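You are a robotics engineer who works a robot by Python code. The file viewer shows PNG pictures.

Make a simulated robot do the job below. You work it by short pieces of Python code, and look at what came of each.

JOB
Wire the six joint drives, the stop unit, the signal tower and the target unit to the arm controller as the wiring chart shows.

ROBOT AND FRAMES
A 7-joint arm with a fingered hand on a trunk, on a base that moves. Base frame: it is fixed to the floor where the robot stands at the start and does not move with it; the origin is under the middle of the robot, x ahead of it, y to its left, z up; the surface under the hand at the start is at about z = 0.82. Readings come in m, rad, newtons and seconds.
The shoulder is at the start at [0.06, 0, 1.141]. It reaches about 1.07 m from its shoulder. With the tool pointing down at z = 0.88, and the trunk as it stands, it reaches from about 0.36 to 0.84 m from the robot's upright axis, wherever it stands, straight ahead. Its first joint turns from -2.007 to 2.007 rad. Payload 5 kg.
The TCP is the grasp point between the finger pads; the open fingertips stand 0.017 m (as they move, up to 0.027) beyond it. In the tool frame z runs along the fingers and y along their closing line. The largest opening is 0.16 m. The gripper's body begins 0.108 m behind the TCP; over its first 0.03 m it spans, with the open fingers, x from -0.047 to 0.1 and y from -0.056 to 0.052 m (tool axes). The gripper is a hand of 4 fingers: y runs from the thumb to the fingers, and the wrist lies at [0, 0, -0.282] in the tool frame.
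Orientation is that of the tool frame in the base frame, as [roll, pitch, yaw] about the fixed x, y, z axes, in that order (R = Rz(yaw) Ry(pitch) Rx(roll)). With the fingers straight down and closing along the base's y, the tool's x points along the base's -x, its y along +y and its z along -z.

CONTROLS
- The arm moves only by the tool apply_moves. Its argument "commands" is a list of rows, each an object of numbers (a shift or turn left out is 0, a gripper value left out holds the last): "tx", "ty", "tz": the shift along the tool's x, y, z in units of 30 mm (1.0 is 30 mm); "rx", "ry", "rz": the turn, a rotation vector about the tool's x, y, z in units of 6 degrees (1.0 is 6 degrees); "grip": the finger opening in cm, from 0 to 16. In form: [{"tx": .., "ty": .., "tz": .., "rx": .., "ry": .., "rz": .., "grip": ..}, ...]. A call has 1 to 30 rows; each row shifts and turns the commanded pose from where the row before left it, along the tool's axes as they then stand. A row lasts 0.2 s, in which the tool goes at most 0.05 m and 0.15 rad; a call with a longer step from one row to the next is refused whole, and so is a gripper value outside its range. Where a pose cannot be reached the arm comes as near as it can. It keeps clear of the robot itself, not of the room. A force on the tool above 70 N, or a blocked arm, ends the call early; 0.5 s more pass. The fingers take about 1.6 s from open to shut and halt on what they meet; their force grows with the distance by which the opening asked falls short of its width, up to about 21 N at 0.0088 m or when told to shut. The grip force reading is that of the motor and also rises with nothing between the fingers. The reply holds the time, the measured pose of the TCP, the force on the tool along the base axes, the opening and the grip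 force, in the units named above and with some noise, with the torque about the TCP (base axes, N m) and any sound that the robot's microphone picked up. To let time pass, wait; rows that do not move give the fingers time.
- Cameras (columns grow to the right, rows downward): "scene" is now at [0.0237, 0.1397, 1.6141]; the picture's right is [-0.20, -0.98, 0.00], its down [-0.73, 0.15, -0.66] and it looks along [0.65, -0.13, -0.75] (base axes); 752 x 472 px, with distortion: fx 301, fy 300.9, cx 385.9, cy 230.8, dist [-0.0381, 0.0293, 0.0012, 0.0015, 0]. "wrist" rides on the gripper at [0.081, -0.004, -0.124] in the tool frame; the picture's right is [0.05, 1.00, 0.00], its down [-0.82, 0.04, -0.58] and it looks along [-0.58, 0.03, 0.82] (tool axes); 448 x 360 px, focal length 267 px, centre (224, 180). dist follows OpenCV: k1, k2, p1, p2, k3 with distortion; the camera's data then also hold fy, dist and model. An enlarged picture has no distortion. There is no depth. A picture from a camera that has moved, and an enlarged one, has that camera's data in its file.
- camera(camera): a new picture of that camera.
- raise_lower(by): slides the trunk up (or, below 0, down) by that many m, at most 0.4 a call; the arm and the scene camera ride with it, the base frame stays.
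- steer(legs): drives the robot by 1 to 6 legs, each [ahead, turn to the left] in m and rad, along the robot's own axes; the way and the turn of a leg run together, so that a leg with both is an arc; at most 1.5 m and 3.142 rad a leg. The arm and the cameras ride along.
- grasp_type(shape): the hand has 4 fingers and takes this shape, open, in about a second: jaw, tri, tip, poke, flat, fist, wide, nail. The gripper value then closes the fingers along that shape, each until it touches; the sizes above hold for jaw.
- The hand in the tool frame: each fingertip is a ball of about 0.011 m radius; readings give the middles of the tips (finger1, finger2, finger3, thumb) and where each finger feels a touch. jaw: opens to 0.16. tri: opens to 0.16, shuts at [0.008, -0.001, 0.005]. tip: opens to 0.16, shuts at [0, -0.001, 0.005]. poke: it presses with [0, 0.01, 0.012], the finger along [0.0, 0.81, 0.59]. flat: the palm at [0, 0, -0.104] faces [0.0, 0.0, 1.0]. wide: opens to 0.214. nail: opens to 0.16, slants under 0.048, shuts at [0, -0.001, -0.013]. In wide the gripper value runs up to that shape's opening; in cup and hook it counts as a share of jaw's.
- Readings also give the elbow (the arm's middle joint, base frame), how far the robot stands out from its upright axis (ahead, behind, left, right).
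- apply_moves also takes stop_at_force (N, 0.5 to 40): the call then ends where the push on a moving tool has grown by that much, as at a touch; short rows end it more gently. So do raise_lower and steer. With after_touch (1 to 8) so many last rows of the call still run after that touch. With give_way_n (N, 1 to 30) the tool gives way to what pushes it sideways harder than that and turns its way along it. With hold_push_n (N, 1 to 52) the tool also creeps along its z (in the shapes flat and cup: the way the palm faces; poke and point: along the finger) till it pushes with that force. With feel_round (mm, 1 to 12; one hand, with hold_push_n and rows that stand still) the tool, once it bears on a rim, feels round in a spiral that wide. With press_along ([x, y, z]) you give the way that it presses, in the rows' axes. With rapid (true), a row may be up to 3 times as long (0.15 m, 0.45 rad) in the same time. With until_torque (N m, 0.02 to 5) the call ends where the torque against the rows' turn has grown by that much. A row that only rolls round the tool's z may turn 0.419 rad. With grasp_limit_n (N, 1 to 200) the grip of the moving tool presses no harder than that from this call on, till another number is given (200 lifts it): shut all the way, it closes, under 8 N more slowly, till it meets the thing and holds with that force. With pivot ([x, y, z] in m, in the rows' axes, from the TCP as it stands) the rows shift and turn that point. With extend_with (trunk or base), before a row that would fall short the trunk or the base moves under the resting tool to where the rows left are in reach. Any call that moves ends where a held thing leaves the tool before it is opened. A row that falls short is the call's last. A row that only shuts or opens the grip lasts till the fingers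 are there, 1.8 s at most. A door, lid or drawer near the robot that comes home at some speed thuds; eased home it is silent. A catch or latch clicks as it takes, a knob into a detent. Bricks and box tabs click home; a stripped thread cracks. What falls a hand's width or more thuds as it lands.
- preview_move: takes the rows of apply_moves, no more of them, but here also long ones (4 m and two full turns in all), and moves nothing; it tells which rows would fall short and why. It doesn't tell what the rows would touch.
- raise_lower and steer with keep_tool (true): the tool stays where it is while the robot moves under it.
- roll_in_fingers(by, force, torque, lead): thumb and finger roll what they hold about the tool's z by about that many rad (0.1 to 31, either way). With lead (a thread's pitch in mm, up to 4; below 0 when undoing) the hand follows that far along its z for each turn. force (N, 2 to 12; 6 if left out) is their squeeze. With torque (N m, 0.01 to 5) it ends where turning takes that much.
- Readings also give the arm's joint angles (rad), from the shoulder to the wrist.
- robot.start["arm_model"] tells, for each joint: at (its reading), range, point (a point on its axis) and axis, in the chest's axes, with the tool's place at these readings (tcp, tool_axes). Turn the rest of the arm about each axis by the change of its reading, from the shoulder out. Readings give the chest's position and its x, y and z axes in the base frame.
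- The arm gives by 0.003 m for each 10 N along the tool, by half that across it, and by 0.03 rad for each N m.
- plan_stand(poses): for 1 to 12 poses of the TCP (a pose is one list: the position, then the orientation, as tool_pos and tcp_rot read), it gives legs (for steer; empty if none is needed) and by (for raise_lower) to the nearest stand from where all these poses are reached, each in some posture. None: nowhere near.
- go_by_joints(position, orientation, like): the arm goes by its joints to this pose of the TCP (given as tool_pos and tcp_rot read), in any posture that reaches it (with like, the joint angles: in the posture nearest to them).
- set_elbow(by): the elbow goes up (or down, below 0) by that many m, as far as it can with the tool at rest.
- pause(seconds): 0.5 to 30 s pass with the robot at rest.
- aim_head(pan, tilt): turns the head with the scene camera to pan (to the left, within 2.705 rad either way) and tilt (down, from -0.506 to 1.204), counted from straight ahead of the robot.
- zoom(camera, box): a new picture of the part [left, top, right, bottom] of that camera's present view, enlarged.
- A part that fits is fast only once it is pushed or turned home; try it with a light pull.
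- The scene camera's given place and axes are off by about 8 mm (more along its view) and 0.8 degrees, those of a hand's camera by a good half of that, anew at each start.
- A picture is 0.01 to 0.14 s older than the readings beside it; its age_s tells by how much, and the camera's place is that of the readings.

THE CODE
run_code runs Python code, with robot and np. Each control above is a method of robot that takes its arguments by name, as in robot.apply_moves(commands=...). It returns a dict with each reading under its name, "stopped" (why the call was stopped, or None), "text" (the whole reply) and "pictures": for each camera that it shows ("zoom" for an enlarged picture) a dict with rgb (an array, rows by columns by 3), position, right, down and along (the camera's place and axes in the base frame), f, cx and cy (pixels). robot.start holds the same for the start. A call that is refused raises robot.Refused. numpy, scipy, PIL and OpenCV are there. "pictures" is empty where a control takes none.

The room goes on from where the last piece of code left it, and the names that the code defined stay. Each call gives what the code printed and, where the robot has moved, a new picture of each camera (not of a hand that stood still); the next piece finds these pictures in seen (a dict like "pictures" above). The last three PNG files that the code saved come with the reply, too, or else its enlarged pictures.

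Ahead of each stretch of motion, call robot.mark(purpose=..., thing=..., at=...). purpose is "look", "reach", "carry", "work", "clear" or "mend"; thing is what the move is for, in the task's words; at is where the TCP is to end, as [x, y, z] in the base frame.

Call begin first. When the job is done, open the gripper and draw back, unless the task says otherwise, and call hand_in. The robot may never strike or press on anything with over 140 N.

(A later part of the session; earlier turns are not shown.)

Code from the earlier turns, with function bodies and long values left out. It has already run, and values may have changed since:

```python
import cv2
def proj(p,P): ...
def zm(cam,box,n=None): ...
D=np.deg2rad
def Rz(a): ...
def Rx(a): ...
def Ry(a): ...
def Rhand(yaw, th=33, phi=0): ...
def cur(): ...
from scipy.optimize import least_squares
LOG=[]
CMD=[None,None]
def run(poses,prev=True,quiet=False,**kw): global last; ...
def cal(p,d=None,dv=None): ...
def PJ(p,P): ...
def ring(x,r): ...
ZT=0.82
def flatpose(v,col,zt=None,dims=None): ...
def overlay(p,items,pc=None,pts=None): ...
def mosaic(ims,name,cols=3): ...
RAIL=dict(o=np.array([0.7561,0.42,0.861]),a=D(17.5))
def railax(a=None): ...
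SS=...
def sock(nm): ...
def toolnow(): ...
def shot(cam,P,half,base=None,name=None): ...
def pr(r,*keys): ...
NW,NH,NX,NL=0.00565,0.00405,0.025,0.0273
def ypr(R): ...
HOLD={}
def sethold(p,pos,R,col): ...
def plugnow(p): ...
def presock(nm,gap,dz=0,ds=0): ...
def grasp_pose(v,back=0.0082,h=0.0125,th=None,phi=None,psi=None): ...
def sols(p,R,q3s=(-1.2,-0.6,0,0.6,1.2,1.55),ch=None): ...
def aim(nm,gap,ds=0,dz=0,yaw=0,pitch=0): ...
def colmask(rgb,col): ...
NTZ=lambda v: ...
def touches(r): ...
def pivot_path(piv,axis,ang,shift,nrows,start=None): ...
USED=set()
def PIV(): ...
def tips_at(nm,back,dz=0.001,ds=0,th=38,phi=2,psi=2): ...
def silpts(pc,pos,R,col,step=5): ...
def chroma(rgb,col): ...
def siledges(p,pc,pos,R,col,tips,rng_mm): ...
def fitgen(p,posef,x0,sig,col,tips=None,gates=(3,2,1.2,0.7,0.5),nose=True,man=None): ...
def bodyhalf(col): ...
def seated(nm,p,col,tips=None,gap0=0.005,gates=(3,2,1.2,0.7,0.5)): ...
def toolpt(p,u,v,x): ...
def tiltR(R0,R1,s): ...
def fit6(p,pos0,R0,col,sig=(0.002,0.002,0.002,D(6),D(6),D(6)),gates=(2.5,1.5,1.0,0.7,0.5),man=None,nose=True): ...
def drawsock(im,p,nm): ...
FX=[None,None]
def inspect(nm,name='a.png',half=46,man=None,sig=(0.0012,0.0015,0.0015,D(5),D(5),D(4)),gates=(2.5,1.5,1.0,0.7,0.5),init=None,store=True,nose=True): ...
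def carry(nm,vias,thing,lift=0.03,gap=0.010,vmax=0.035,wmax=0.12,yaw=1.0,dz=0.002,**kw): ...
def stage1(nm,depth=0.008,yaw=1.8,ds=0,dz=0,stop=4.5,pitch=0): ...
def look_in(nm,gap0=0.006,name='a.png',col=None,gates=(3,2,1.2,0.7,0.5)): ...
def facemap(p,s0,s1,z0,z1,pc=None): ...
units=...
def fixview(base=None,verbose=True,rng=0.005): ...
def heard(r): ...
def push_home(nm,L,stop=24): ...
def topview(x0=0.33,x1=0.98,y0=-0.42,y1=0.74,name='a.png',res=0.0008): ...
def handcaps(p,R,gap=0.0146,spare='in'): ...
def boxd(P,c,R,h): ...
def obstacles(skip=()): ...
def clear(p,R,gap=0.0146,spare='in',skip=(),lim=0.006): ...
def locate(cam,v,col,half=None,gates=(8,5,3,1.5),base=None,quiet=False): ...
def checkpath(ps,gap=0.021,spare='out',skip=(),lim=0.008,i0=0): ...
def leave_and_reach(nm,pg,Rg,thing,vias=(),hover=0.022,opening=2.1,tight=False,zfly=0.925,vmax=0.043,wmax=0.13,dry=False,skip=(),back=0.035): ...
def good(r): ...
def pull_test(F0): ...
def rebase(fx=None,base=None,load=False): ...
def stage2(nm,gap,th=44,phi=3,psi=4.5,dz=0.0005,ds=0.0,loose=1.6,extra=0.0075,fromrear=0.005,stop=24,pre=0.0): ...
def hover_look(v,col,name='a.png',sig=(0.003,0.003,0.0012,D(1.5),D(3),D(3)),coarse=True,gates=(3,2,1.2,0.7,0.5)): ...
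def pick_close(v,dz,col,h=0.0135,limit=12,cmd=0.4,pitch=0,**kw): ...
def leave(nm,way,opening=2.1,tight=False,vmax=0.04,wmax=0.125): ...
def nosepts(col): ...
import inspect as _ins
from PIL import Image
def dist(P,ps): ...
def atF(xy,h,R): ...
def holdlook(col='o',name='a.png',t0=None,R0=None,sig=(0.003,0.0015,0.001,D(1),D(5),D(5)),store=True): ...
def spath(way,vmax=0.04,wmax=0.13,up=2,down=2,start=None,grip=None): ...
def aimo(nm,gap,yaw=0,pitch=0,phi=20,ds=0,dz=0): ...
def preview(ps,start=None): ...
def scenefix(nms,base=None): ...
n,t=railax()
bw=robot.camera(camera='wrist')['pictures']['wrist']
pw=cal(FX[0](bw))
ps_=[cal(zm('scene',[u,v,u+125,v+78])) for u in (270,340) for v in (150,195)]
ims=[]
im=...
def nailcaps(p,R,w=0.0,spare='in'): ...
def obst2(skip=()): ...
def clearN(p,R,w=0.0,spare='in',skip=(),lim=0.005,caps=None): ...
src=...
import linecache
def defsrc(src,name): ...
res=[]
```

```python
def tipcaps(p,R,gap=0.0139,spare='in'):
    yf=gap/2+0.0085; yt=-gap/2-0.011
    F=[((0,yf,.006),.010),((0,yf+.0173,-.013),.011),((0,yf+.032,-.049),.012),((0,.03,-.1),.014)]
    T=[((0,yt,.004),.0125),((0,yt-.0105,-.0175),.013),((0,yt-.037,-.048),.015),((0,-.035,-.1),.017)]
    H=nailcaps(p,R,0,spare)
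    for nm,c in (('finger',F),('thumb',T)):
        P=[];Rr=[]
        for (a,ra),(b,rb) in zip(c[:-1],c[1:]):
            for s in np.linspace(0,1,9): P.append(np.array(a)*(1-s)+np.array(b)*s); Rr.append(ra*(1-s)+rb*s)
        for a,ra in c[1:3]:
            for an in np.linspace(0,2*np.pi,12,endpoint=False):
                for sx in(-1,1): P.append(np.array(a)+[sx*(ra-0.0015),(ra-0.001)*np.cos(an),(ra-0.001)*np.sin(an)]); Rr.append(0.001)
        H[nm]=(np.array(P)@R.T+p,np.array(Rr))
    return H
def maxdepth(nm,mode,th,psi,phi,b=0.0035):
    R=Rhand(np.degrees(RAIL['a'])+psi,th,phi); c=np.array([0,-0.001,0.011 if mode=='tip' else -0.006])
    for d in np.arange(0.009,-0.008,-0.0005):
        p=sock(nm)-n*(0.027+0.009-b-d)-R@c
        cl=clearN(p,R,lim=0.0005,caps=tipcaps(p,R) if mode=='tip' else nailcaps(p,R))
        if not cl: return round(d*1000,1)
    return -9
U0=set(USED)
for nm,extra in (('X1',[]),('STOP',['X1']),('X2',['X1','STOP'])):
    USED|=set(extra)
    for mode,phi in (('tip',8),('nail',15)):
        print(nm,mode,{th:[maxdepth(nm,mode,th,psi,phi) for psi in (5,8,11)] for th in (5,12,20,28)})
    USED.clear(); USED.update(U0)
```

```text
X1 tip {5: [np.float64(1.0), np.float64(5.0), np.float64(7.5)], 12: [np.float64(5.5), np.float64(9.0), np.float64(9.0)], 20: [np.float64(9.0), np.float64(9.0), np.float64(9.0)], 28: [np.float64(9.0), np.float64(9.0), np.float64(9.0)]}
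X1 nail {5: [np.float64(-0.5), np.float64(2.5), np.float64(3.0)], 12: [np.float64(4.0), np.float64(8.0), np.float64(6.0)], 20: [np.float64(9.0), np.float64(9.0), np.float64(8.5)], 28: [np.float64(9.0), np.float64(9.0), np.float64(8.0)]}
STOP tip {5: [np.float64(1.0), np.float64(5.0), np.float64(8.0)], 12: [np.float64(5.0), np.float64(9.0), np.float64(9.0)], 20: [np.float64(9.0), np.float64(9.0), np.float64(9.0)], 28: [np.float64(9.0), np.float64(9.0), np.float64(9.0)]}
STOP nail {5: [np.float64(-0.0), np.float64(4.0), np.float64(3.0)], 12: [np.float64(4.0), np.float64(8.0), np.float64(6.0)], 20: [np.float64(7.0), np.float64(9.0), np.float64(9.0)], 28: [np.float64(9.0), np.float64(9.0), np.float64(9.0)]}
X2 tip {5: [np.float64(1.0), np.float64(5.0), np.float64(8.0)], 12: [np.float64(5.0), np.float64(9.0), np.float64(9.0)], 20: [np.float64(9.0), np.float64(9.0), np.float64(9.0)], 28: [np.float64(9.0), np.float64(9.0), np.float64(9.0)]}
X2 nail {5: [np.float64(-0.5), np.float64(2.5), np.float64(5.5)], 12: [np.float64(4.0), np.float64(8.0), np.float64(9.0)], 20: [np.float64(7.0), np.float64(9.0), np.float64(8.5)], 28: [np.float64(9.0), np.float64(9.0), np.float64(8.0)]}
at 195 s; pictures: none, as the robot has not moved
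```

```python
def maxdepth(nm,mode,thr,psr,yaw,pitch,roll,b=0.0035):
    Rp=Rz(RAIL['a']+D(yaw))@Ry(-D(pitch)); R=Rp@Rx(D(roll))@Rhand(psr,thr,0); c=np.array([0,-0.001,0.011 if mode=='tip' else -0.006])
    why=''
    for d in np.arange(0.009,-0.008,-0.0005):
        p=sock(nm)+n*d-Rp[:,0]*(0.036-b)-R@c
        cl=clearN(p,R,lim=0.0005,caps=tipcaps(p,R) if mode=='tip' else nailcaps(p,R))
        if not cl: return '%.1f%s'%(d*1000,why)
        why=cl[0][0][:2]
    return 'x'+why
for nm,extra in (('X1',[]),('STOP',['X1']),('X2',['X1','STOP'])):
    USED|=set(extra)
    for mode,roll in (('tip',8),('nail',15),('nail',28)):
        print(nm,mode,roll,{th:[maxdepth(nm,mode,th,3,yaw,3,roll) for yaw in (2,5,8)] for th in (5,12,20,28)})
    USED.clear(); USED.update(U0)
```

```text
X1 tip 8 {5: ['2.0f3', '6.0f3', '9.0'], 12: ['5.5f3', '9.0', '9.0'], 20: ['9.0', '9.0', '9.0'], 28: ['9.0', '9.0', '9.0']}
X1 nail 15 {5: ['0.5f3', '4.0f3', '6.0th'], 12: ['2.0f3', '5.5f3', '9.0'], 20: ['4.0f3', '8.0f3', '9.0'], 28: ['7.0f3', '9.0', '9.0']}
X1 nail 28 {5: ['1.0f3', '4.0f3', '5.0th'], 12: ['2.0f3', '6.0f3', '9.0'], 20: ['2.5f3', '6.5f3', '9.0'], 28: ['2.5f3', '6.5f3', '9.0']}
STOP tip 8 {5: ['2.0f3', '6.0f3', '9.0'], 12: ['3.5f3', '8.5f3', '9.0'], 20: ['6.0f3', '9.0', '9.0'], 28: ['8.5f3', '9.0', '9.0']}
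STOP nail 15 {5: ['0.5f3', '4.0f3', '6.0th'], 12: ['-0.0f3', '5.0f3', '9.0'], 20: ['-0.0f3', '4.5f3', '9.0'], 28: ['0.5f3', '5.5f3', '9.0']}
STOP nail 28 {5: ['1.0f3', '6.0f3', '5.0th'], 12: ['1.0f3', '5.5f3', '9.0'], 20: ['2.5f3', '7.0f3', '9.0'], 28: ['8.5f3', '9.0', '9.0']}
X2 tip 8 {5: ['2.0f3', '6.0f3', '9.0'], 12: ['3.5f3', '8.5f3', '9.0'], 20: ['6.0f3', '9.0', '9.0'], 28: ['7.0f1', '9.0', '9.0']}
X2 nail 15 {5: ['0.5f3', '4.0f3', '7.5f3'], 12: ['-0.0f3', '5.0f3', '9.0'], 20: ['-0.0f3', '4.5f3', '9.0'], 28: ['-2.0f1', '4.0f1', '9.0']}
X2 nail 28 {5: ['1.0f3', '4.0f3', '7.5f3'], 12: ['0.5f3', '5.0f3', '9.0'], 20: ['0.5f3', '5.0f3', '9.0'], 28: ['1.0f3', '5.5f3', '9.0']}
at 195 s; pictures: none, as the robot has not moved
```

```python
rebase(); p0,R0=CMD[0].copy(),CMD[1].copy()
ax=HOLD['R'][:,0]; aW=Rz(RAIL['a']+D(4))@Ry(-D(4))
s_=least_squares(lambda x:Rhand(x[0],x[1],12)@ax-aW[:,0],[17.,0.]); Rd=Rhand(s_.x[0],s_.x[1],12)
C=RAIL['o']+t*0.42-n*0.085; C[2]=ZT+0.0082
pd=C-Rd@HOLD['t']; print(pd,s_.x,clearN(pd,Rd))
ps=spath([(pd+[0,0,0.014],Rd),(pd,Rd)],vmax=0.02,wmax=0.1,up=2,down=4)
robot.mark(purpose='mend',thing='orange plug, set down to be taken anew',at=[float(x) for x in pd])
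Rh=Rhand(21,12,0); ph=pd+[0.004,0,0.036]
ps2=[(pd,Rd,2.0),(pd+[0,0,0.008],Rd,2.0),(pd+[0.002,0,0.022],tiltR(Rd,Rh,0.35),2.0),(pd+[0.003,0,0.032],tiltR(Rd,Rh,0.7),2.0),(ph,Rh,2.0)]
r=run(ps+ps2,quiet=True); pr(r)
r=robot.grasp_type(shape='tip'); last=r; LOG.append(r); pr(r)
v0=np.array([C[0],C[1],RAIL['a']+D(4)])
b=robot.camera(camera='wrist')['pictures']['wrist']
vA,im,p=locate('wrist',v0,'o',base=b,half=60,gates=(14,8,5,3,1.5)); Image.fromarray(cv2.resize(im,None,fx=3,fy=3)).save('a.png')
```

```text
[0.7738 0.0095 0.8268] [23.3848 -4.0526] [('thumb', 'bench', 2.0)]
clock: 199.3 | tool_pos: [0.7769, 0.0102, 0.8624] | tcp_rot: [-3.14, 0.209, -2.772] | contact_force: [-0.5, -0.7, 0.2] | torque: [0.02, -0.03, 0.01] | gripper_width: 0.0199 | grip_force: 0.1 | fingertips: [[0.0304, 0.1206, -0.0127], [0.0002, 0.0199, -0.0121], [-0.0306, 0.122, -0.012], [0.0003, -0.0228, -0.0139]] | joint angles: [0.857, 1.478, 1.48, 1.672, -2.028, 1.527, -1.564] | 
clock: 200.2 | tool_pos: [0.7768, 0.0106, 0.8622] | tcp_rot: [-3.14, 0.208, -2.768] | contact_force: [0.0, -0.4, 0.2] | torque: [0.0, -0.01, 0.01] | gripper_width: 0.1593 | grip_force: 0.0 | fingertips: [[0.0305, 0.1255, -0.0157], [-0.0001, 0.087, 0.0077], [-0.0306, 0.122, -0.012], [-0.0002, -0.0899, 0.0046]] | joint angles: [0.857, 1.48, 1.48, 1.669, -2.025, 1.527, -1.567] | 
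wrist at [0.7874 0.0123] yaw 46.2 rms 0.14
at 200 s; pictures: scene, wrist, a.png
```

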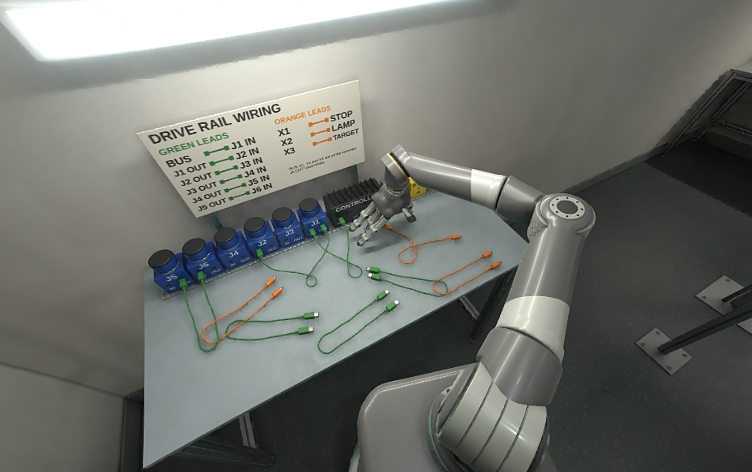

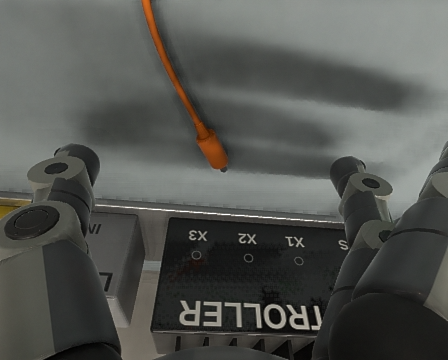

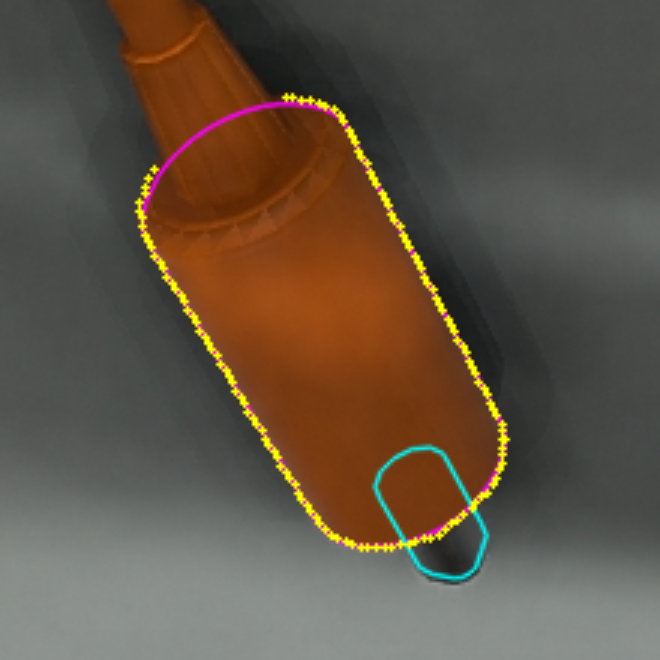

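```python
OD=np.array([0.0275,0.0139]); ONL=0.023
def nosepts(col):
    if col=='g': return np.array([[x,sy*(NW-i),sz*(NH-i)] for x,i in((0.0137,0),(NX,0),(NL,0.0013)) for sy in(-1,1) for sz in(-1,1)])
    return np.vstack([ring(OD[0]/2,0.0026)]+[ring(ONL-0.0026+0.0026*np.sin(a),0.0026*np.cos(a)) for a in (0,0.4,0.8,1.2,1.5)])
vA,dzA=hover_look(vA,'o',coarse=False)
rebase(); pg,Rg=grasp_pose(vA,back=0.0095,h=0.0175+dzA*0.5,th=15,phi=-3,psi=4)
ps=spath([(pg+[0,0,0.016],Rg),(pg,Rg)],vmax=0.006,wmax=0.09,up=1,down=2,grip=(16,2.1,0,0.05))
print(len(ps),clearN(pg,Rg,caps=tipcaps(pg,Rg,0.021,'out')))
robot.mark(purpose='reach',thing='orange plug for X1',at=[float(x) for x in pg])
r=run(ps,quiet=True); pr(r)
def tipsrel(v,col,dz=0):
    pT,RT=toolnow(); pos,R=flatpose(v,col); pos=pos+[0,0,dz]; T=[(R.T@(pT+RT@np.array(t)-pos)*1000).round(1) for t in last['fingertips']]; print('tips in plug frame',T); return T
vA2,dz2=hover_look(vA,'o'); T=tipsrel(vA2,'o',dz2)
```

```text
plug [0.7869 0.0119] shift mm [-0.6 -0.3] dz mm 0.5 roll,pitch [0.1 0.9] yaw 46.4 (was 46.2) rms 0.06 sd [0.5 0.2 0.6]
10 []
clock: 202.7 | tool_pos: [0.7801, 0.0029, 0.8433] | tcp_rot: [-3.09, 0.256, -2.261] | contact_force: [0.4, -0.6, 0.4] | torque: [0.01, -0.03, 0.02] | gripper_width: 0.0251 | grip_force: 0.0 | fingertips: [[0.0305, 0.1255, -0.0157], [0.0002, 0.0213, 0.0058], [-0.03, 0.1212, -0.011], [0.0, -0.0284, 0.004]] | joint angles: [0.902, 1.508, 1.454, 1.656, -1.936, 1.407, -2.094] | 
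plug [0.7855 0.0121] shift mm [-1.4  0.2] dz mm -1.5 roll,pitch [0.1 0.1] yaw 46.0 (was 46.4) rms 0.05 sd [0.1 0.1 0.2]
tips in plug frame [array([-51.9, 122.9,  15.7]), array([-10.4,  20.6,   7.8]), array([  7.9, 123. ,  26.9]), array([ -7.5, -28.8,  12. ])]
at 203 s; pictures: scene, wrist, a.png
```

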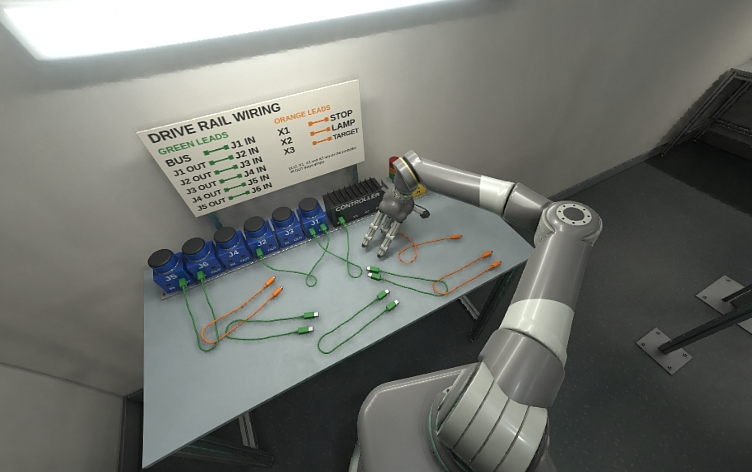

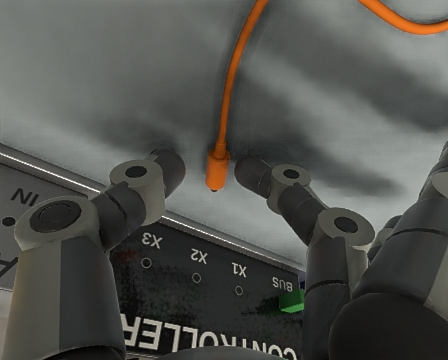

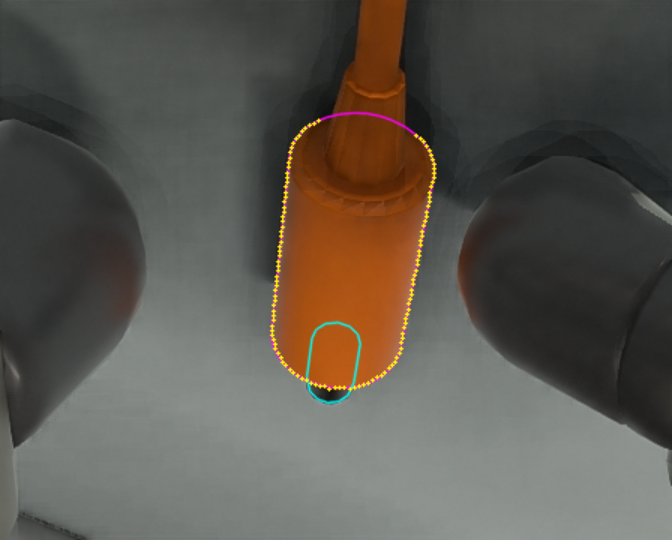

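```python
p0,R0=CMD[0].copy(),CMD[1].copy(); d=np.array([np.cos(vA2[2]),np.sin(vA2[2]),0])
p1=p0+[0,0,-0.003]-d*0.0008
r=run([(p1,R0)]*4,hold_push_n=3,quiet=True,prev=False); pr(r)
vA3,dz3=hover_look(vA2,'o',coarse=False); T=tipsrel(vA3,'o',dz3)
CMD[0]=cur()[0]; p0=CMD[0].copy()
robot.mark(purpose='carry',thing='orange plug to X1',at=[float(x) for x in p0+[0,0,0.022]])
r=run([(p0,R0,0.3)]+[(p0+[0,0,z],R0) for z in (0.005,0.012,0.019,0.023)],grasp_limit_n=6,quiet=True,prev=False); pr(r)
if touches(r)[1] and touches(r)[3]:
    holdlook('o',name='b.png',t0=np.array([-0.0065,-0.001,0.0135]),R0=R0.T@Rz(vA3[2]+D(2)),sig=(0.002,0.0015,0.002,D(1),D(5),D(4)))
```

```text
clock: 204.0 | tool_pos: [0.7798, 0.0024, 0.8388] | tcp_rot: [-3.088, 0.255, -2.261] | contact_force: [1.7, -0.4, 4.6] | mean force: [0.84, -1.02, 4.09] | torque: [-0.02, -0.01, 0.04] | gripper_width: 0.0202 | grip_force: 0.0 | fingertips: [[0.0305, 0.1255, -0.0157], [-0.0005, 0.0186, 0.0052], [-0.0304, 0.1218, -0.0128], [0.0001, -0.023, 0.0031]] | touch: [-, [0.0058, 0.0153, 0.0179], -, -] | joint angles: [0.902, 1.51, 1.449, 1.656, -1.939, 1.4, -2.089] | 
plug [0.7881 0.0105] shift mm [ 2.6 -1.6] dz mm -0.7 roll,pitch [-0.1 -0.3] yaw 46.6 (was 46.0) rms 0.05 sd [0.4 0.5 0.6]
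tips in plug frame [array([-51.3, 125.3,  12.9]), array([-10.2,  20. ,   6.1]), array([  8.4, 125.5,  25.9]), array([ -9.1, -21.5,  10.1])]
clock: 205.7 | tool_pos: [0.7789, 0.0037, 0.8589] | tcp_rot: [-3.091, 0.256, -2.262] | contact_force: [-0.5, 0.5, -1.0] | torque: [0.0, -0.01, 0.01] | gripper_width: 0.0002 | grip_force: 6.0 | fingertips: [[0.0302, 0.1223, -0.0124], [-0.0001, 0.0089, 0.0065], [-0.0309, 0.1232, -0.013], [-0.0003, -0.0106, 0.0037]] | joint angles: [0.904, 1.473, 1.464, 1.658, -1.904, 1.415, -2.1] |
at 206 s; pictures: scene, wrist, a.png
```

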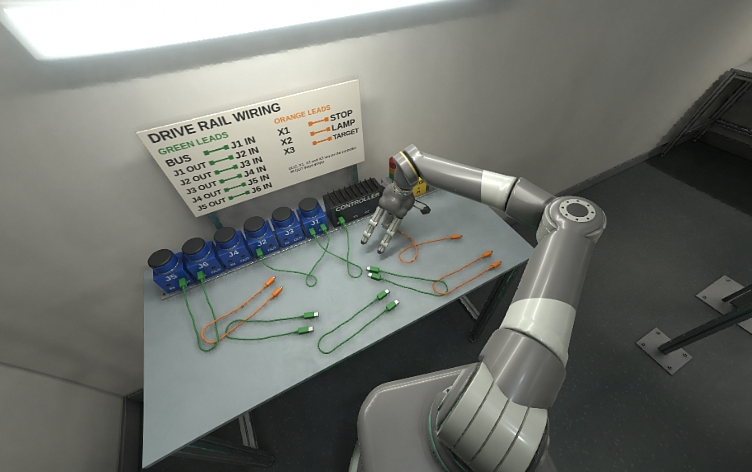

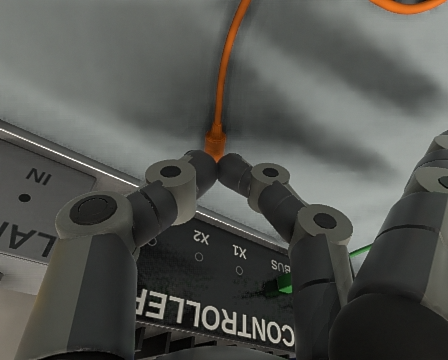

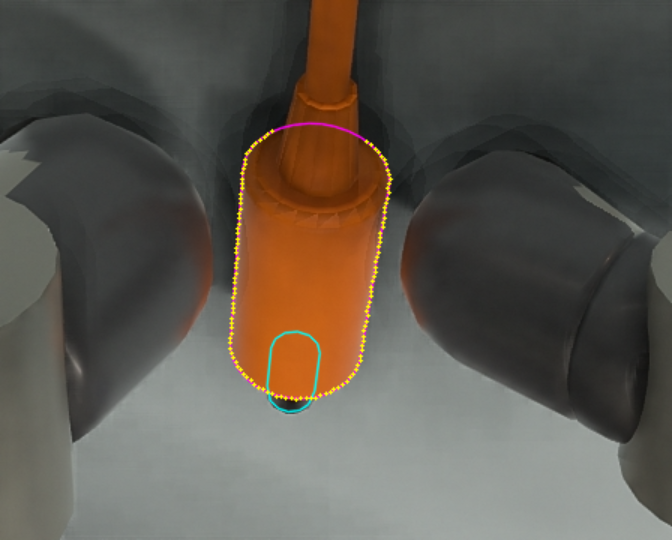

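```python
robot.mark(purpose='mend',thing='orange plug for X1',at=[0.78,0.004,0.828])
r=robot.grasp_type(shape='nail'); last=r; LOG.append(r)
vA,dzA=hover_look(vA3,'o')
NAILM=np.array([0,-0.0012,-0.0128])
def nail_pose(v,back=0.0098,h=0.0165,th=17,phi=2.2,psi=4.5):
    R=Rhand(np.degrees(v[2])+psi,th,phi); d=np.array([np.cos(v[2]),np.sin(v[2]),0])
    return np.array([v[0],v[1],ZT+h])-back*d-R@NAILM,R
rebase(); pg,Rg=nail_pose(vA,h=0.0168+0.5*dzA); p0=CMD[0].copy(); print(p0,pg)
# the tips stand 19 mm farther out while the hand is wide, so close first on the upper part of the way
hs=[0.0,0.03,0.06,0.1,0.15,0.22,0.32,0.46,0.62,0.78,0.91,1.0]
ps=[(p0+(pg-p0)*np.array([min(1,(i+1)/7),min(1,(i+1)/7),s]),tiltR(CMD[1],Rg,min(1,(i+1)/7)),2.2) for i,s in enumerate(hs)]
r=run(ps,quiet=True); pr(r)
vA2,dz2=hover_look(vA,'o'); T=tipsrel(vA2,'o',dz2)
```

```text
plug [0.7899 0.0104] shift mm [ 1.8 -0.1] dz mm -0.5 roll,pitch [-0.   0.3] yaw 46.6 (was 46.6) rms 0.06 sd [0.4 0.4 0.6]
[0.7798 0.0037 0.8615] [0.7842 0.0072 0.8266]
clock: 209.5 | tool_pos: [0.785, 0.0065, 0.8251] | tcp_rot: [3.105, 0.299, -2.255] | contact_force: [0.0, -0.5, -0.1] | torque: [0.01, -0.01, -0.02] | gripper_width: 0.024 | grip_force: 0.1 | fingertips: [[0.0298, 0.1198, -0.0113], [-0.0009, 0.0201, -0.0117], [-0.0303, 0.1232, -0.0126], [-0.0006, -0.0269, -0.014]] | joint angles: [0.899, 1.576, 1.457, 1.576, -1.862, 1.388, -2.208] | 
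plug [0.7895 0.0105] shift mm [-0.4  0.2] dz mm -1.0 roll,pitch [-0.  -0.4] yaw 46.5 (was 46.6) rms 0.05 sd [0.4 0.5 0.5]
tips in plug frame [array([-47.8, 118.3,   4.4]), array([-10.1,  21.2,  10.1]), array([  8.8, 125.9,  23.5]), array([ -7. , -25.8,  10.4])]
at 209 s; pictures: scene, wrist, a.png
```

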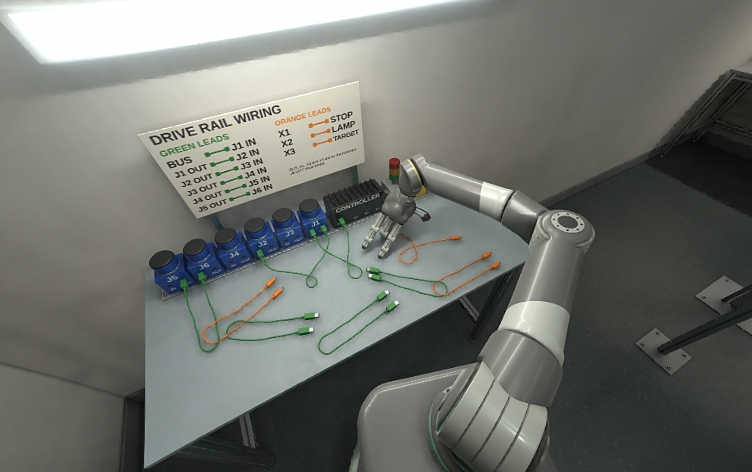

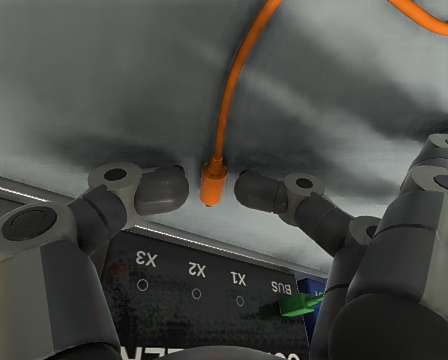

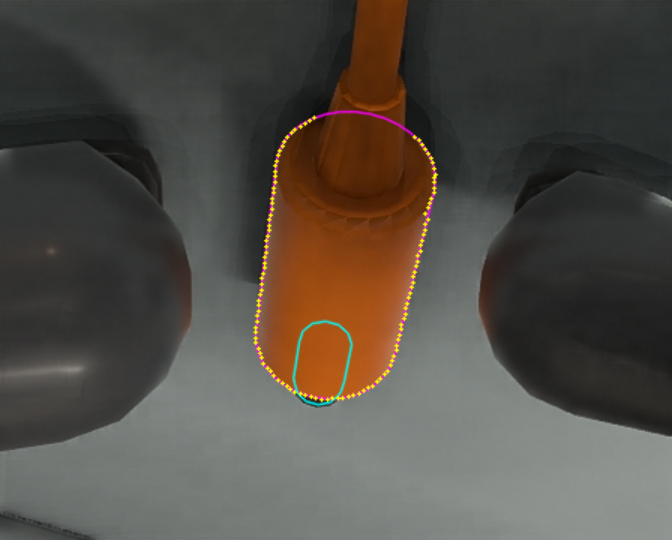

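```python
def nail_close(v,down=0.003,shift=0.0,dphi=1.0,push=4,limit=9,lift=(0.006,0.014,0.022,0.028),thing='orange plug'):
    p0,R0=CMD[0].copy(),CMD[1].copy(); d=np.array([np.cos(v[2]),np.sin(v[2]),0]); R1=R0@Rx(-D(dphi))
    p1=p0+R0@NAILM-R1@NAILM+[0,0,-down]+d*shift
    r=run([(p1,R1)]*4,hold_push_n=push,quiet=True,prev=False); pr(r)
    v3,dz3=hover_look(v,'o',coarse=False); T=tipsrel(v3,'o',dz3)
    CMD[0]=cur()[0]; p0=CMD[0].copy()
    robot.mark(purpose='carry',thing=thing,at=[float(x) for x in p0+[0,0,lift[-1]]])
    r=run([(p0,R1,0.0)]+[(p0+[0,0,z],R1) for z in lift],grasp_limit_n=limit,quiet=True,prev=False); pr(r)
    if touches(r)[1] and touches(r)[3]:
        Rp=R1.T@Rz(v3[2]+D(2)); holdlook('o',name='b.png',t0=NAILM+Rp@np.array([0.009,0,-0.007]),R0=Rp,sig=(0.002,0.0015,0.002,D(1),D(5),D(4)))
    return r
r=nail_close(vA2,down=0.003,shift=-0.0012,thing='orange plug to X1')
```

```text
clock: 210.8 | tool_pos: [0.7854, 0.0066, 0.8208] | tcp_rot: [3.089, 0.293, -2.249] | contact_force: [0.5, -0.1, 3.4] | mean force: [0.38, -0.03, 2.94] | torque: [-0.07, -0.07, 0.02] | gripper_width: 0.0222 | grip_force: 0.0 | fingertips: [[0.0299, 0.1248, -0.0153], [0.0001, 0.0211, -0.0111], [-0.0303, 0.1232, -0.0126], [0.0005, -0.0233, -0.0146]] | touch: [-, -, -, [0.0081, -0.0225, -0.0034]] | joint angles: [0.888, 1.578, 1.45, 1.555, -1.848, 1.395, -2.232] | 
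plug [0.7894 0.0112] shift mm [-0.1  0.6] dz mm -1.4 roll,pitch [-0.2 -0.4] yaw 46.6 (was 46.5) rms 0.05 sd [0.4 0.5 0.5]
tips in plug frame [array([-50.4, 122.3,   6. ]), array([-11. ,  21.8,   5.4]), array([  8. , 125.5,  20.6]), array([ -8.3, -22.7,   6.4])]
clock: 213.1 | tool_pos: [0.7853, 0.0066, 0.8478] | tcp_rot: [3.086, 0.292, -2.25] | contact_force: [-0.3, 0.1, 0.5] | torque: [0.02, 0.0, -0.01] | gripper_width: 0.007 | grip_force: 4.1 | fingertips: [[0.0299, 0.1036, -0.0001], [0.0003, 0.0128, -0.0124], [-0.0303, 0.1123, -0.0038], [0.0001, -0.0181, -0.0144]] | touch: [-, [0.0011, 0.0034, -0.0081], -, [0.0004, -0.0084, -0.01]] | joint angles: [0.892, 1.539, 1.482, 1.56, -1.826, 1.436, -2.243] | 
fit6 shift [ 0.4 -0.5  0.6] [ 0.  -0.2  0.2] sd [1.4 0.2 1.1] [1.  1.4 0.3] rms 0.05
plug in tool mm [-7.1 -2.6 -4. ] axis [-0.957 -0.057  0.286] tips in plug frame [array([-10.4,  14.5,   6.7]), array([ -9. , -16.4,   7. ])]
at 213 s; pictures: scene, wrist, a.png, b.png
```

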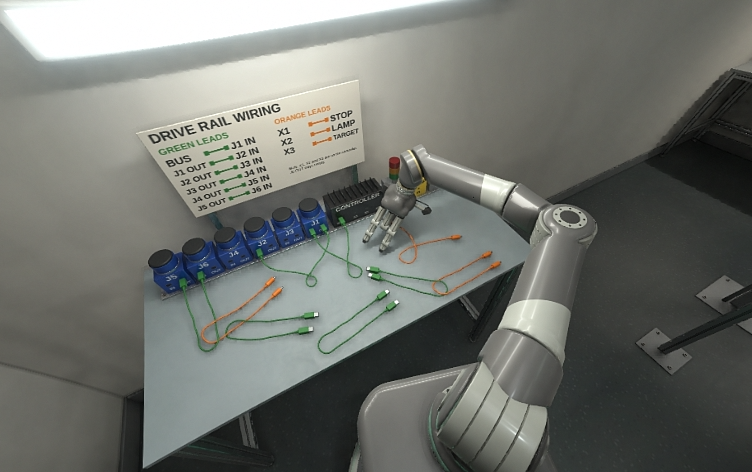

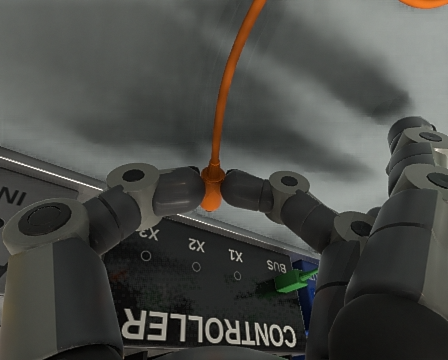

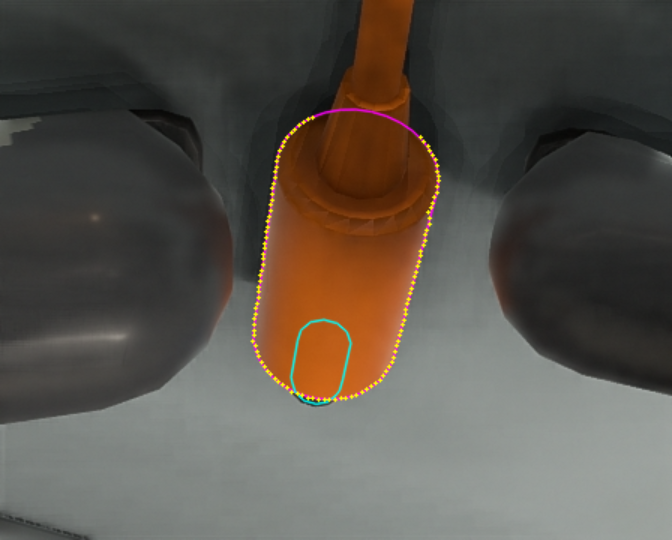

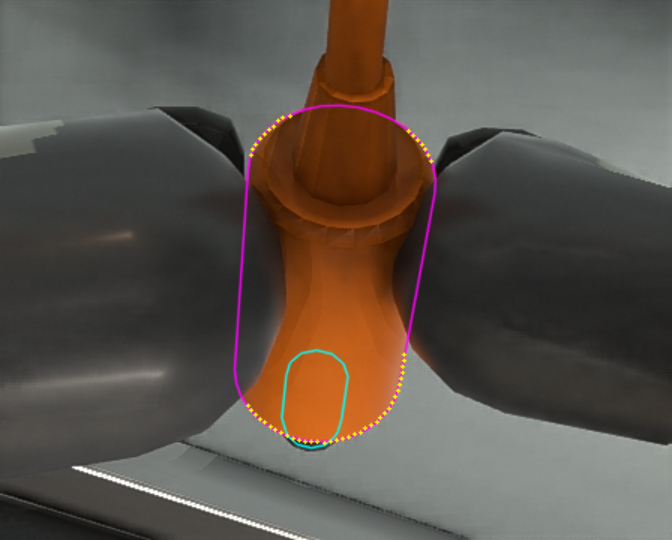

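```python
def carryo(nm,vias,thing,gap=0.011,yaw=6,pitch=3,phi=16,dz=0.001,vmax=0.025,wmax=0.11,dry=False,up=2,down=3):
    n,t=railax(); rebase(); CMD[0]=CMD[0]-[0,0,0.001]; p0,R0=CMD[0].copy(),CMD[1].copy()
    p1,R1=aimo(nm,gap,yaw,pitch,phi,dz=dz)
    way=[(np.array(p),tiltR(R0,R1,s) if np.isscalar(s) else s) for p,s in vias]+[(p1-n*0.016+[0,0,0.008],R1),(p1,R1)]
    ps=spath(way,vmax=vmax,wmax=wmax,up=up,down=down); bad={}
    for i,q in enumerate(ps):
        for h,o,d in clearN(q[0],q[1],lim=0.006):
            if (h,o) not in bad or d<bad[(h,o)][0]: bad[(h,o)]=(d,i)
    print(len(ps),'rows; near',bad,'| at depth 7.5:',clearN(*aimo(nm,-0.0075,yaw,pitch,phi)))
    tx=preview(ps+[(p1+n*0.025,R1)])
    if not tx.startswith('every row'): print(tx); raise RuntimeError('reach')
    if dry: return
    if any(d<0 for (h,o),(d,i) in bad.items() if i>1): raise RuntimeError('clearance')
    robot.mark(purpose='carry',thing=thing+' to '+nm,at=[float(x) for x in p1])
    r=run(ps,quiet=True,prev=False)
    if not r['stopped']: pr(r)
    return r
for phi in (14,18,22):
    for yaw in (3,5,7): print(phi,yaw,clearN(*aimo('X1',-0.0075,yaw,3,phi)))
carryo('X1',[(CMD[0]+[-0.004,0.025,0.024],0.55)],'orange plug',yaw=5,phi=18,dry=True)
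```

```text
14 3 [('f3', 'unit5', -1.1), ('f3', 'unit6', -3.3), ('f3', 'fins', 2.7)]
14 5 [('f3', 'unit5', 0.9), ('f3', 'unit6', -1.3)]
14 7 [('f3', 'unit5', 3.5), ('thumb', 'unit6', 3.6), ('f3', 'unit6', 1.4)]
18 3 [('f3', 'unit5', 0.5), ('f3', 'unit6', -3.9), ('f3', 'fins', 2.4)]
18 5 [('f3', 'unit5', 2.3), ('f3', 'unit6', -1.3), ('f3', 'fins', 4.8)]
18 7 [('f3', 'unit5', 4.8), ('thumb', 'unit6', 3.5), ('f3', 'unit6', 1.3)]
22 3 [('f3', 'unit5', 2.6), ('f3', 'unit6', -3.8), ('f3', 'fins', 2.2)]
22 5 [('f3', 'unit5', 4.2), ('f3', 'unit6', -1.3), ('f3', 'fins', 4.7)]
22 7 [('thumb', 'unit6', 3.4), ('f3', 'unit6', 1.2)]
9 rows; near {} | at depth 7.5: [('f3', 'unit5', 2.3), ('f3', 'unit6', -1.3), ('f3', 'fins', 4.8)]
at 213 s; pictures: scene, wrist
```

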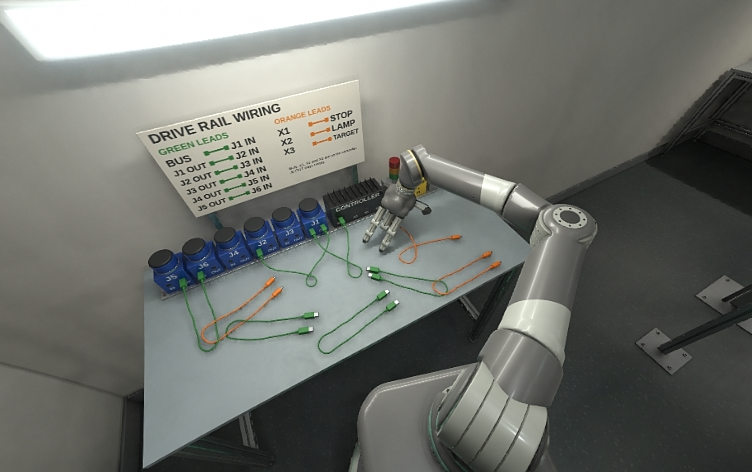

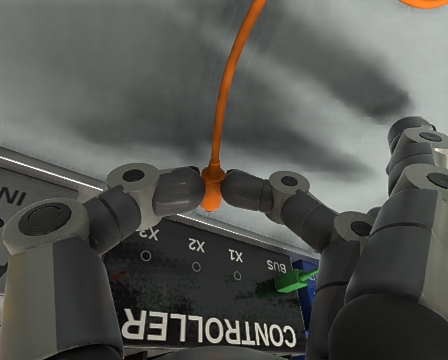

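```python
r=carryo('X1',[(CMD[0]+[-0.004,0.025,0.024],0.55)],'orange plug',yaw=7,phi=16,vmax=0.02)
def inspecto(nm,half=46):
    pH,pos,R=inspect(nm,half=half,sig=(0.0015,0.0015,0.0015,D(0.5),D(4),D(4)),gates=(3,2,1.2,0.7,0.5))
    print('hold',(HOLD['t']*1000).round(1),HOLD['R'][:,0].round(3)); return pH,pos,R
pH,pos,R=inspecto('X1')
```

```text
10 rows; near {} | at depth 7.5: [('f3', 'unit5', 4.1), ('thumb', 'unit6', 3.5), ('f3', 'unit6', 1.3)]
clock: 215.5 | tool_pos: [0.8031, 0.105, 0.8622] | tcp_rot: [2.857, 0.346, -2.743] | contact_force: [0.3, -0.6, 0.5] | torque: [0.04, -0.03, 0.02] | gripper_width: 0.0065 | grip_force: 4.0 | fingertips: [[0.0307, 0.1031, 0.0012], [0.0, 0.0119, -0.0108], [-0.0299, 0.1086, -0.0021], [0.0001, -0.0181, -0.0144]] | touch: [-, [0.0007, 0.0041, -0.0097], -, [-0.0006, -0.009, -0.0092]] | joint angles: [0.794, 1.639, 1.573, 1.56, -1.864, 1.365, -1.67] | 
fix: 18 labels 0 sockets ntz [-0.73 -3.2   0.83] deg [ 0.06 -0.02  0.03] rms [0.04 0.06] sock res []
fit6 shift [-0.2  0.  -0.3] [-0.  -0.8  1.1] sd [1.1 0.1 0.8] [0.5 1.2 0.3] rms 0.05
ypr [ 8.   4.1 12.6] tip-sock n,t,z [-10.98  -2.86   2.56]
tips in plug frame [array([-38.5, 105. ,  -9.4]), array([-9.1, 13.9,  5.7]), array([ 18.6, 111.5,  10.7]), array([ -9.1, -16.3,   7.5])] f3 to face -32.53
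hold [-6.9 -2.6 -3.8] [-0.961 -0.036  0.274]
at 216 s; pictures: scene, wrist, a.png
```

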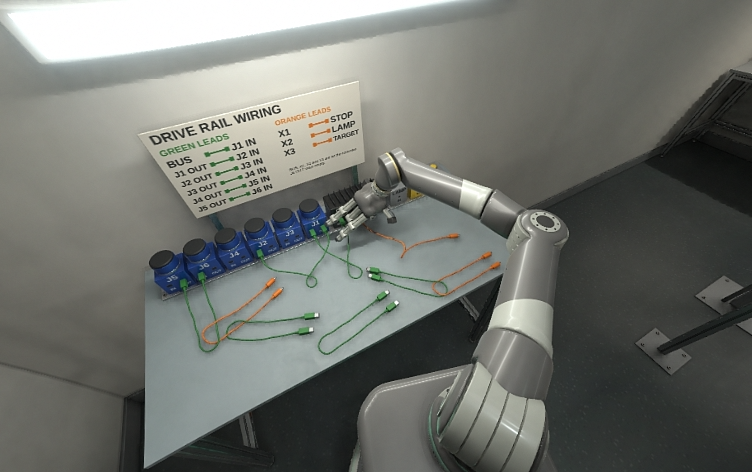

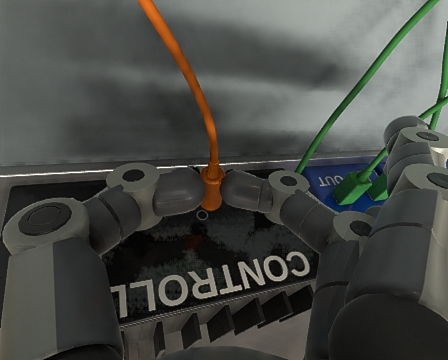

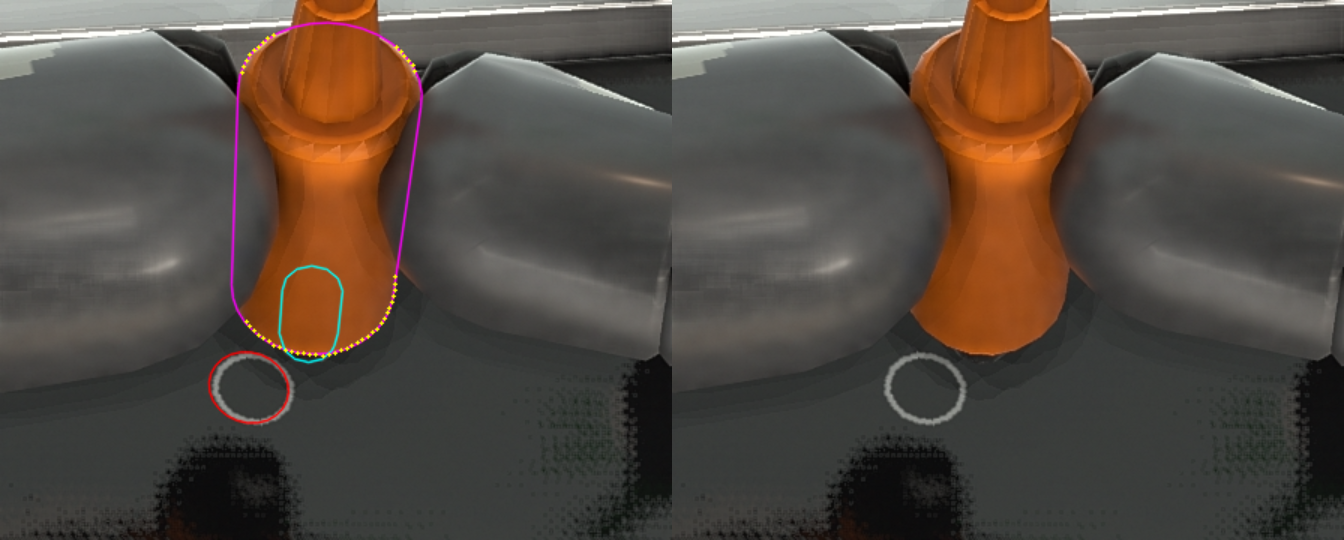

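```python
SS['X1']-=0.0002
def stage1o(nm,depth=0.008,yaw=6.5,pitch=3,phi=16,ds=0,dz=0,stop=3.0):
    n,t=railax(); rebase(*FX); p0=CMD[0].copy(); R0=CMD[1].copy()
    p1,R1=aimo(nm,0.002,yaw,pitch,phi,ds,dz)
    p2,_=aimo(nm,-depth,yaw,pitch,phi,ds-0.65*depth*np.tan(D(yaw)),dz+0.65*depth*np.tan(D(pitch)))
    robot.mark(purpose='work',thing='orange plug into '+nm,at=[float(x) for x in p2])
    d=p1-p0; lat=d-n*(d@n); k=int(np.ceil((0.002+depth)/0.0021))
    ps=[(p0+lat*0.7+n*(d@n)*0.35,tiltR(R0,R1,0.6)),(p0+lat+n*(d@n)*0.72,R1),(p1,R1)]+[(p1+(p2-p1)*i/k,R1) for i in range(1,k+1)]
    r=run(ps,stop_at_force=stop,quiet=True)
    if not r['stopped']: pr(r)
    return r
r=stage1o('X1')
pH,pos,R=inspecto('X1')
```

```text
clock: 217.7
tool_pos: [0.8169, 0.1084, 0.8612]
tcp_rot: [2.863, 0.332, -2.766]
contact_force: [-0.3, 0.2, -0.6]
torque: [0.01, -0.02, 0.01]
gripper_width: 0.0043
grip_force: 8.4
shape: nail
fingertips: [[0.0305, 0.0957, 0.0046], [-0.0002, 0.0114, -0.0115], [-0.0303, 0.1024, 0.001], [0.0001, -0.0181, -0.0144]]
touch: [-, [0.0015, 0.0043, -0.0021], -, [0.0015, -0.0096, 0.0]]
joint angles: [0.752, 1.625, 1.562, 1.501, -1.857, 1.367, -1.663]
elbow: [0.4485, -0.2361, 1.1223]
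joints allow a turn about the tool's z of: [3.84, -1.222]
trunk travel left (down, up): [-0.754, 0.236]
robot x, y, heading: [0.0777, -0.0023, -0.001]
stands out: [0.78, 0.302, 0.345, 0.345]
chest position: [0.0799, 0.0002, 1.145]
chest axes: [[1.0, 0.0003, -0.0002], [-0.0003, 1.0, 0.0], [0.0002, 0.0, 1.0]]
head pan, tilt: [-0.201, 0.846]
stopped in row 8: the force on the tool changed by as much as was asked; the commanded pose now lies on the row's line, as far along as the tool got
fix: 15 labels 0 sockets ntz [-0.65 -3.11  1.57] deg [ 0.14 -0.01  0.01] rms [0.04 0.05] sock res []
fit6 shift [-3.8 -0.1 -4. ] [ 0.  -9.   1.1] sd [0.6 0.1 0.5] [0.5 1.5 0.5] rms 0.07
ypr [ 5.7 12.3 12.3] tip-sock n,t,z [-0.49 -0.89  0.44]
tips in plug frame [array([-32.4,  98.6,  -3.8]), array([-3.3, 13.5, 11.1]), array([ 27.4, 105.1,   7.5]), array([ -3.8, -16.1,  12.2])] f3 to face -12.59
hold [-2.2 -2.7 -0.9] [-0.993 -0.007  0.121]
at 218 s; pictures: scene, wrist, a.png
```

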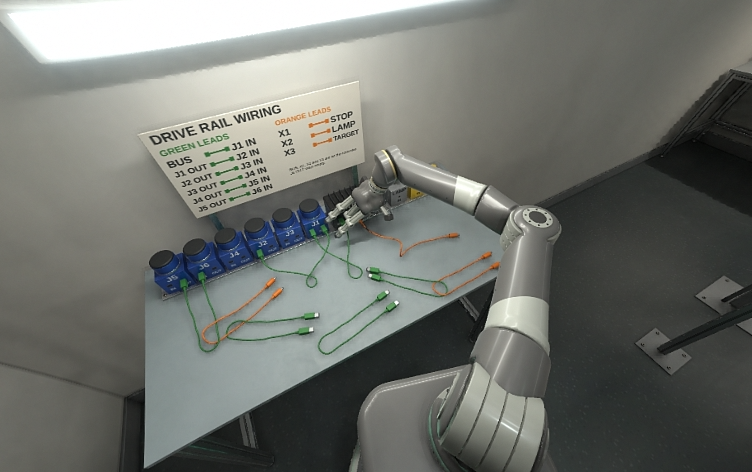

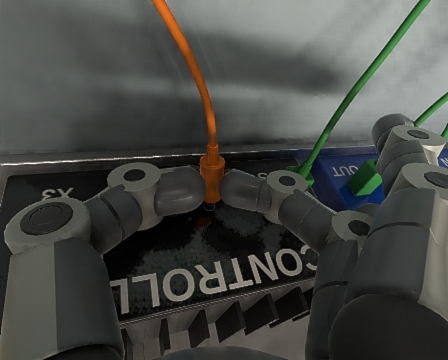

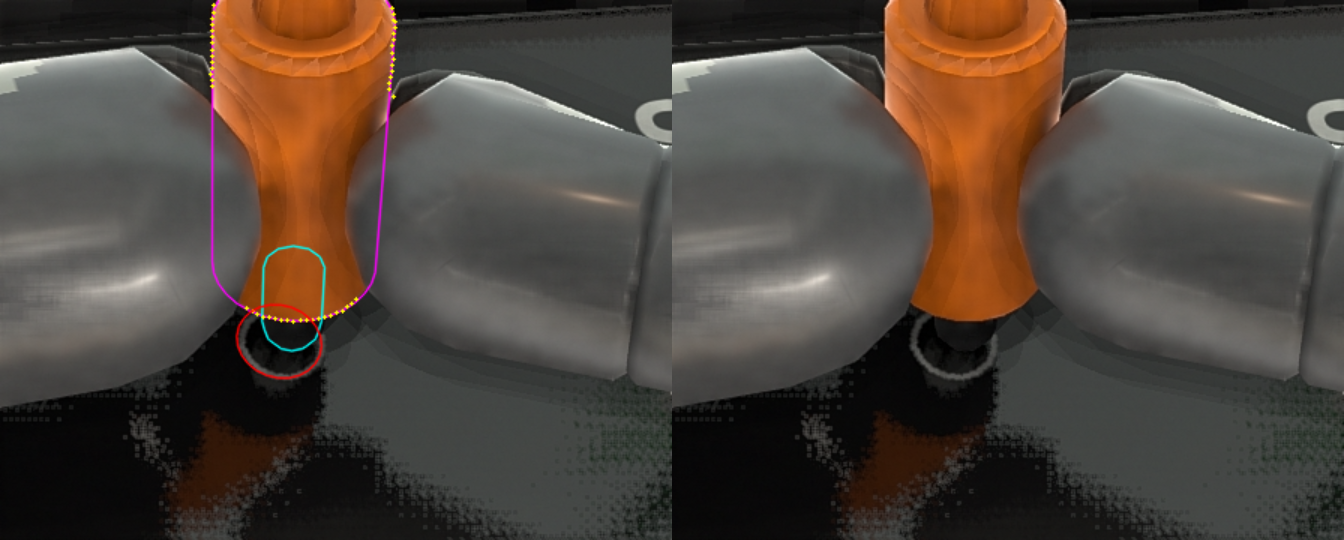

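```python
fx_,base=FX; b2=fx_(base); pos0,R0=plugnow(b2)
pH=fx_(shot('wrist',pos0+R0[:,0]*0.002,46,base))
pos,R,im=fit6(pH,pos0,R0,'o',sig=(0.003,0.003,0.003,D(0.5),D(8),D(8)),gates=(2,1.2,0.7,0.5)); sethold(pH,pos,R,'o')
print('ypr',(ypr(R)-[np.degrees(RAIL['a']),0,0]).round(1),'tip',NTZ(pos+R[:,0]*ONL-sock('X1')),'ball',NTZ(pos+R[:,0]*(ONL-0.0026)-sock('X1')))
drawsock(im,pH,'X1'); gam=lambda a:np.clip(a.astype(float)**0.6*9.5,0,255).astype('u1')
pz=fx_(shot('wrist',sock('X1'),37,base)); iz=overlay(pz,[(pos,R,'o')]); drawsock(iz,pz,'X1')
u,v=proj(cal(pz),sock('X1')).astype(int)
cr=lambda a:cv2.resize(a[v-70:v+50,u-70:u+70],None,fx=4.8,fy=4.5,interpolation=cv2.INTER_CUBIC)
mosaic([cv2.resize(im,None,fx=1.5,fy=1.5),cv2.resize(pH['rgb'],None,fx=1.5,fy=1.5),cr(gam(iz)),cr(gam(pz['rgb']))],'a.png',2)
ims=[]
for nm in ('X2','X3','LAMP','STOP'):
    p=shot('scene',sock(nm),20); u,v=proj(cal(p),sock(nm)).astype(int); ims.append(cv2.resize(gam(p['rgb'][v-80:v+80,u-80:u+80]),None,fx=2,fy=2))
mosaic(ims,'b.png',4)
```

```text
fit6 shift [ 0.1 -0.  -0.3] [ 0.  -1.5 -0.2] sd [0.5 0.1 0.6] [0.5 1.2 0.5] rms 0.05
ypr [ 5.2 13.7 12.4] tip [-0.48 -0.74  0.76] ball [-2.99 -0.51  0.14]
at 218 s; pictures: a.png, b.png
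```

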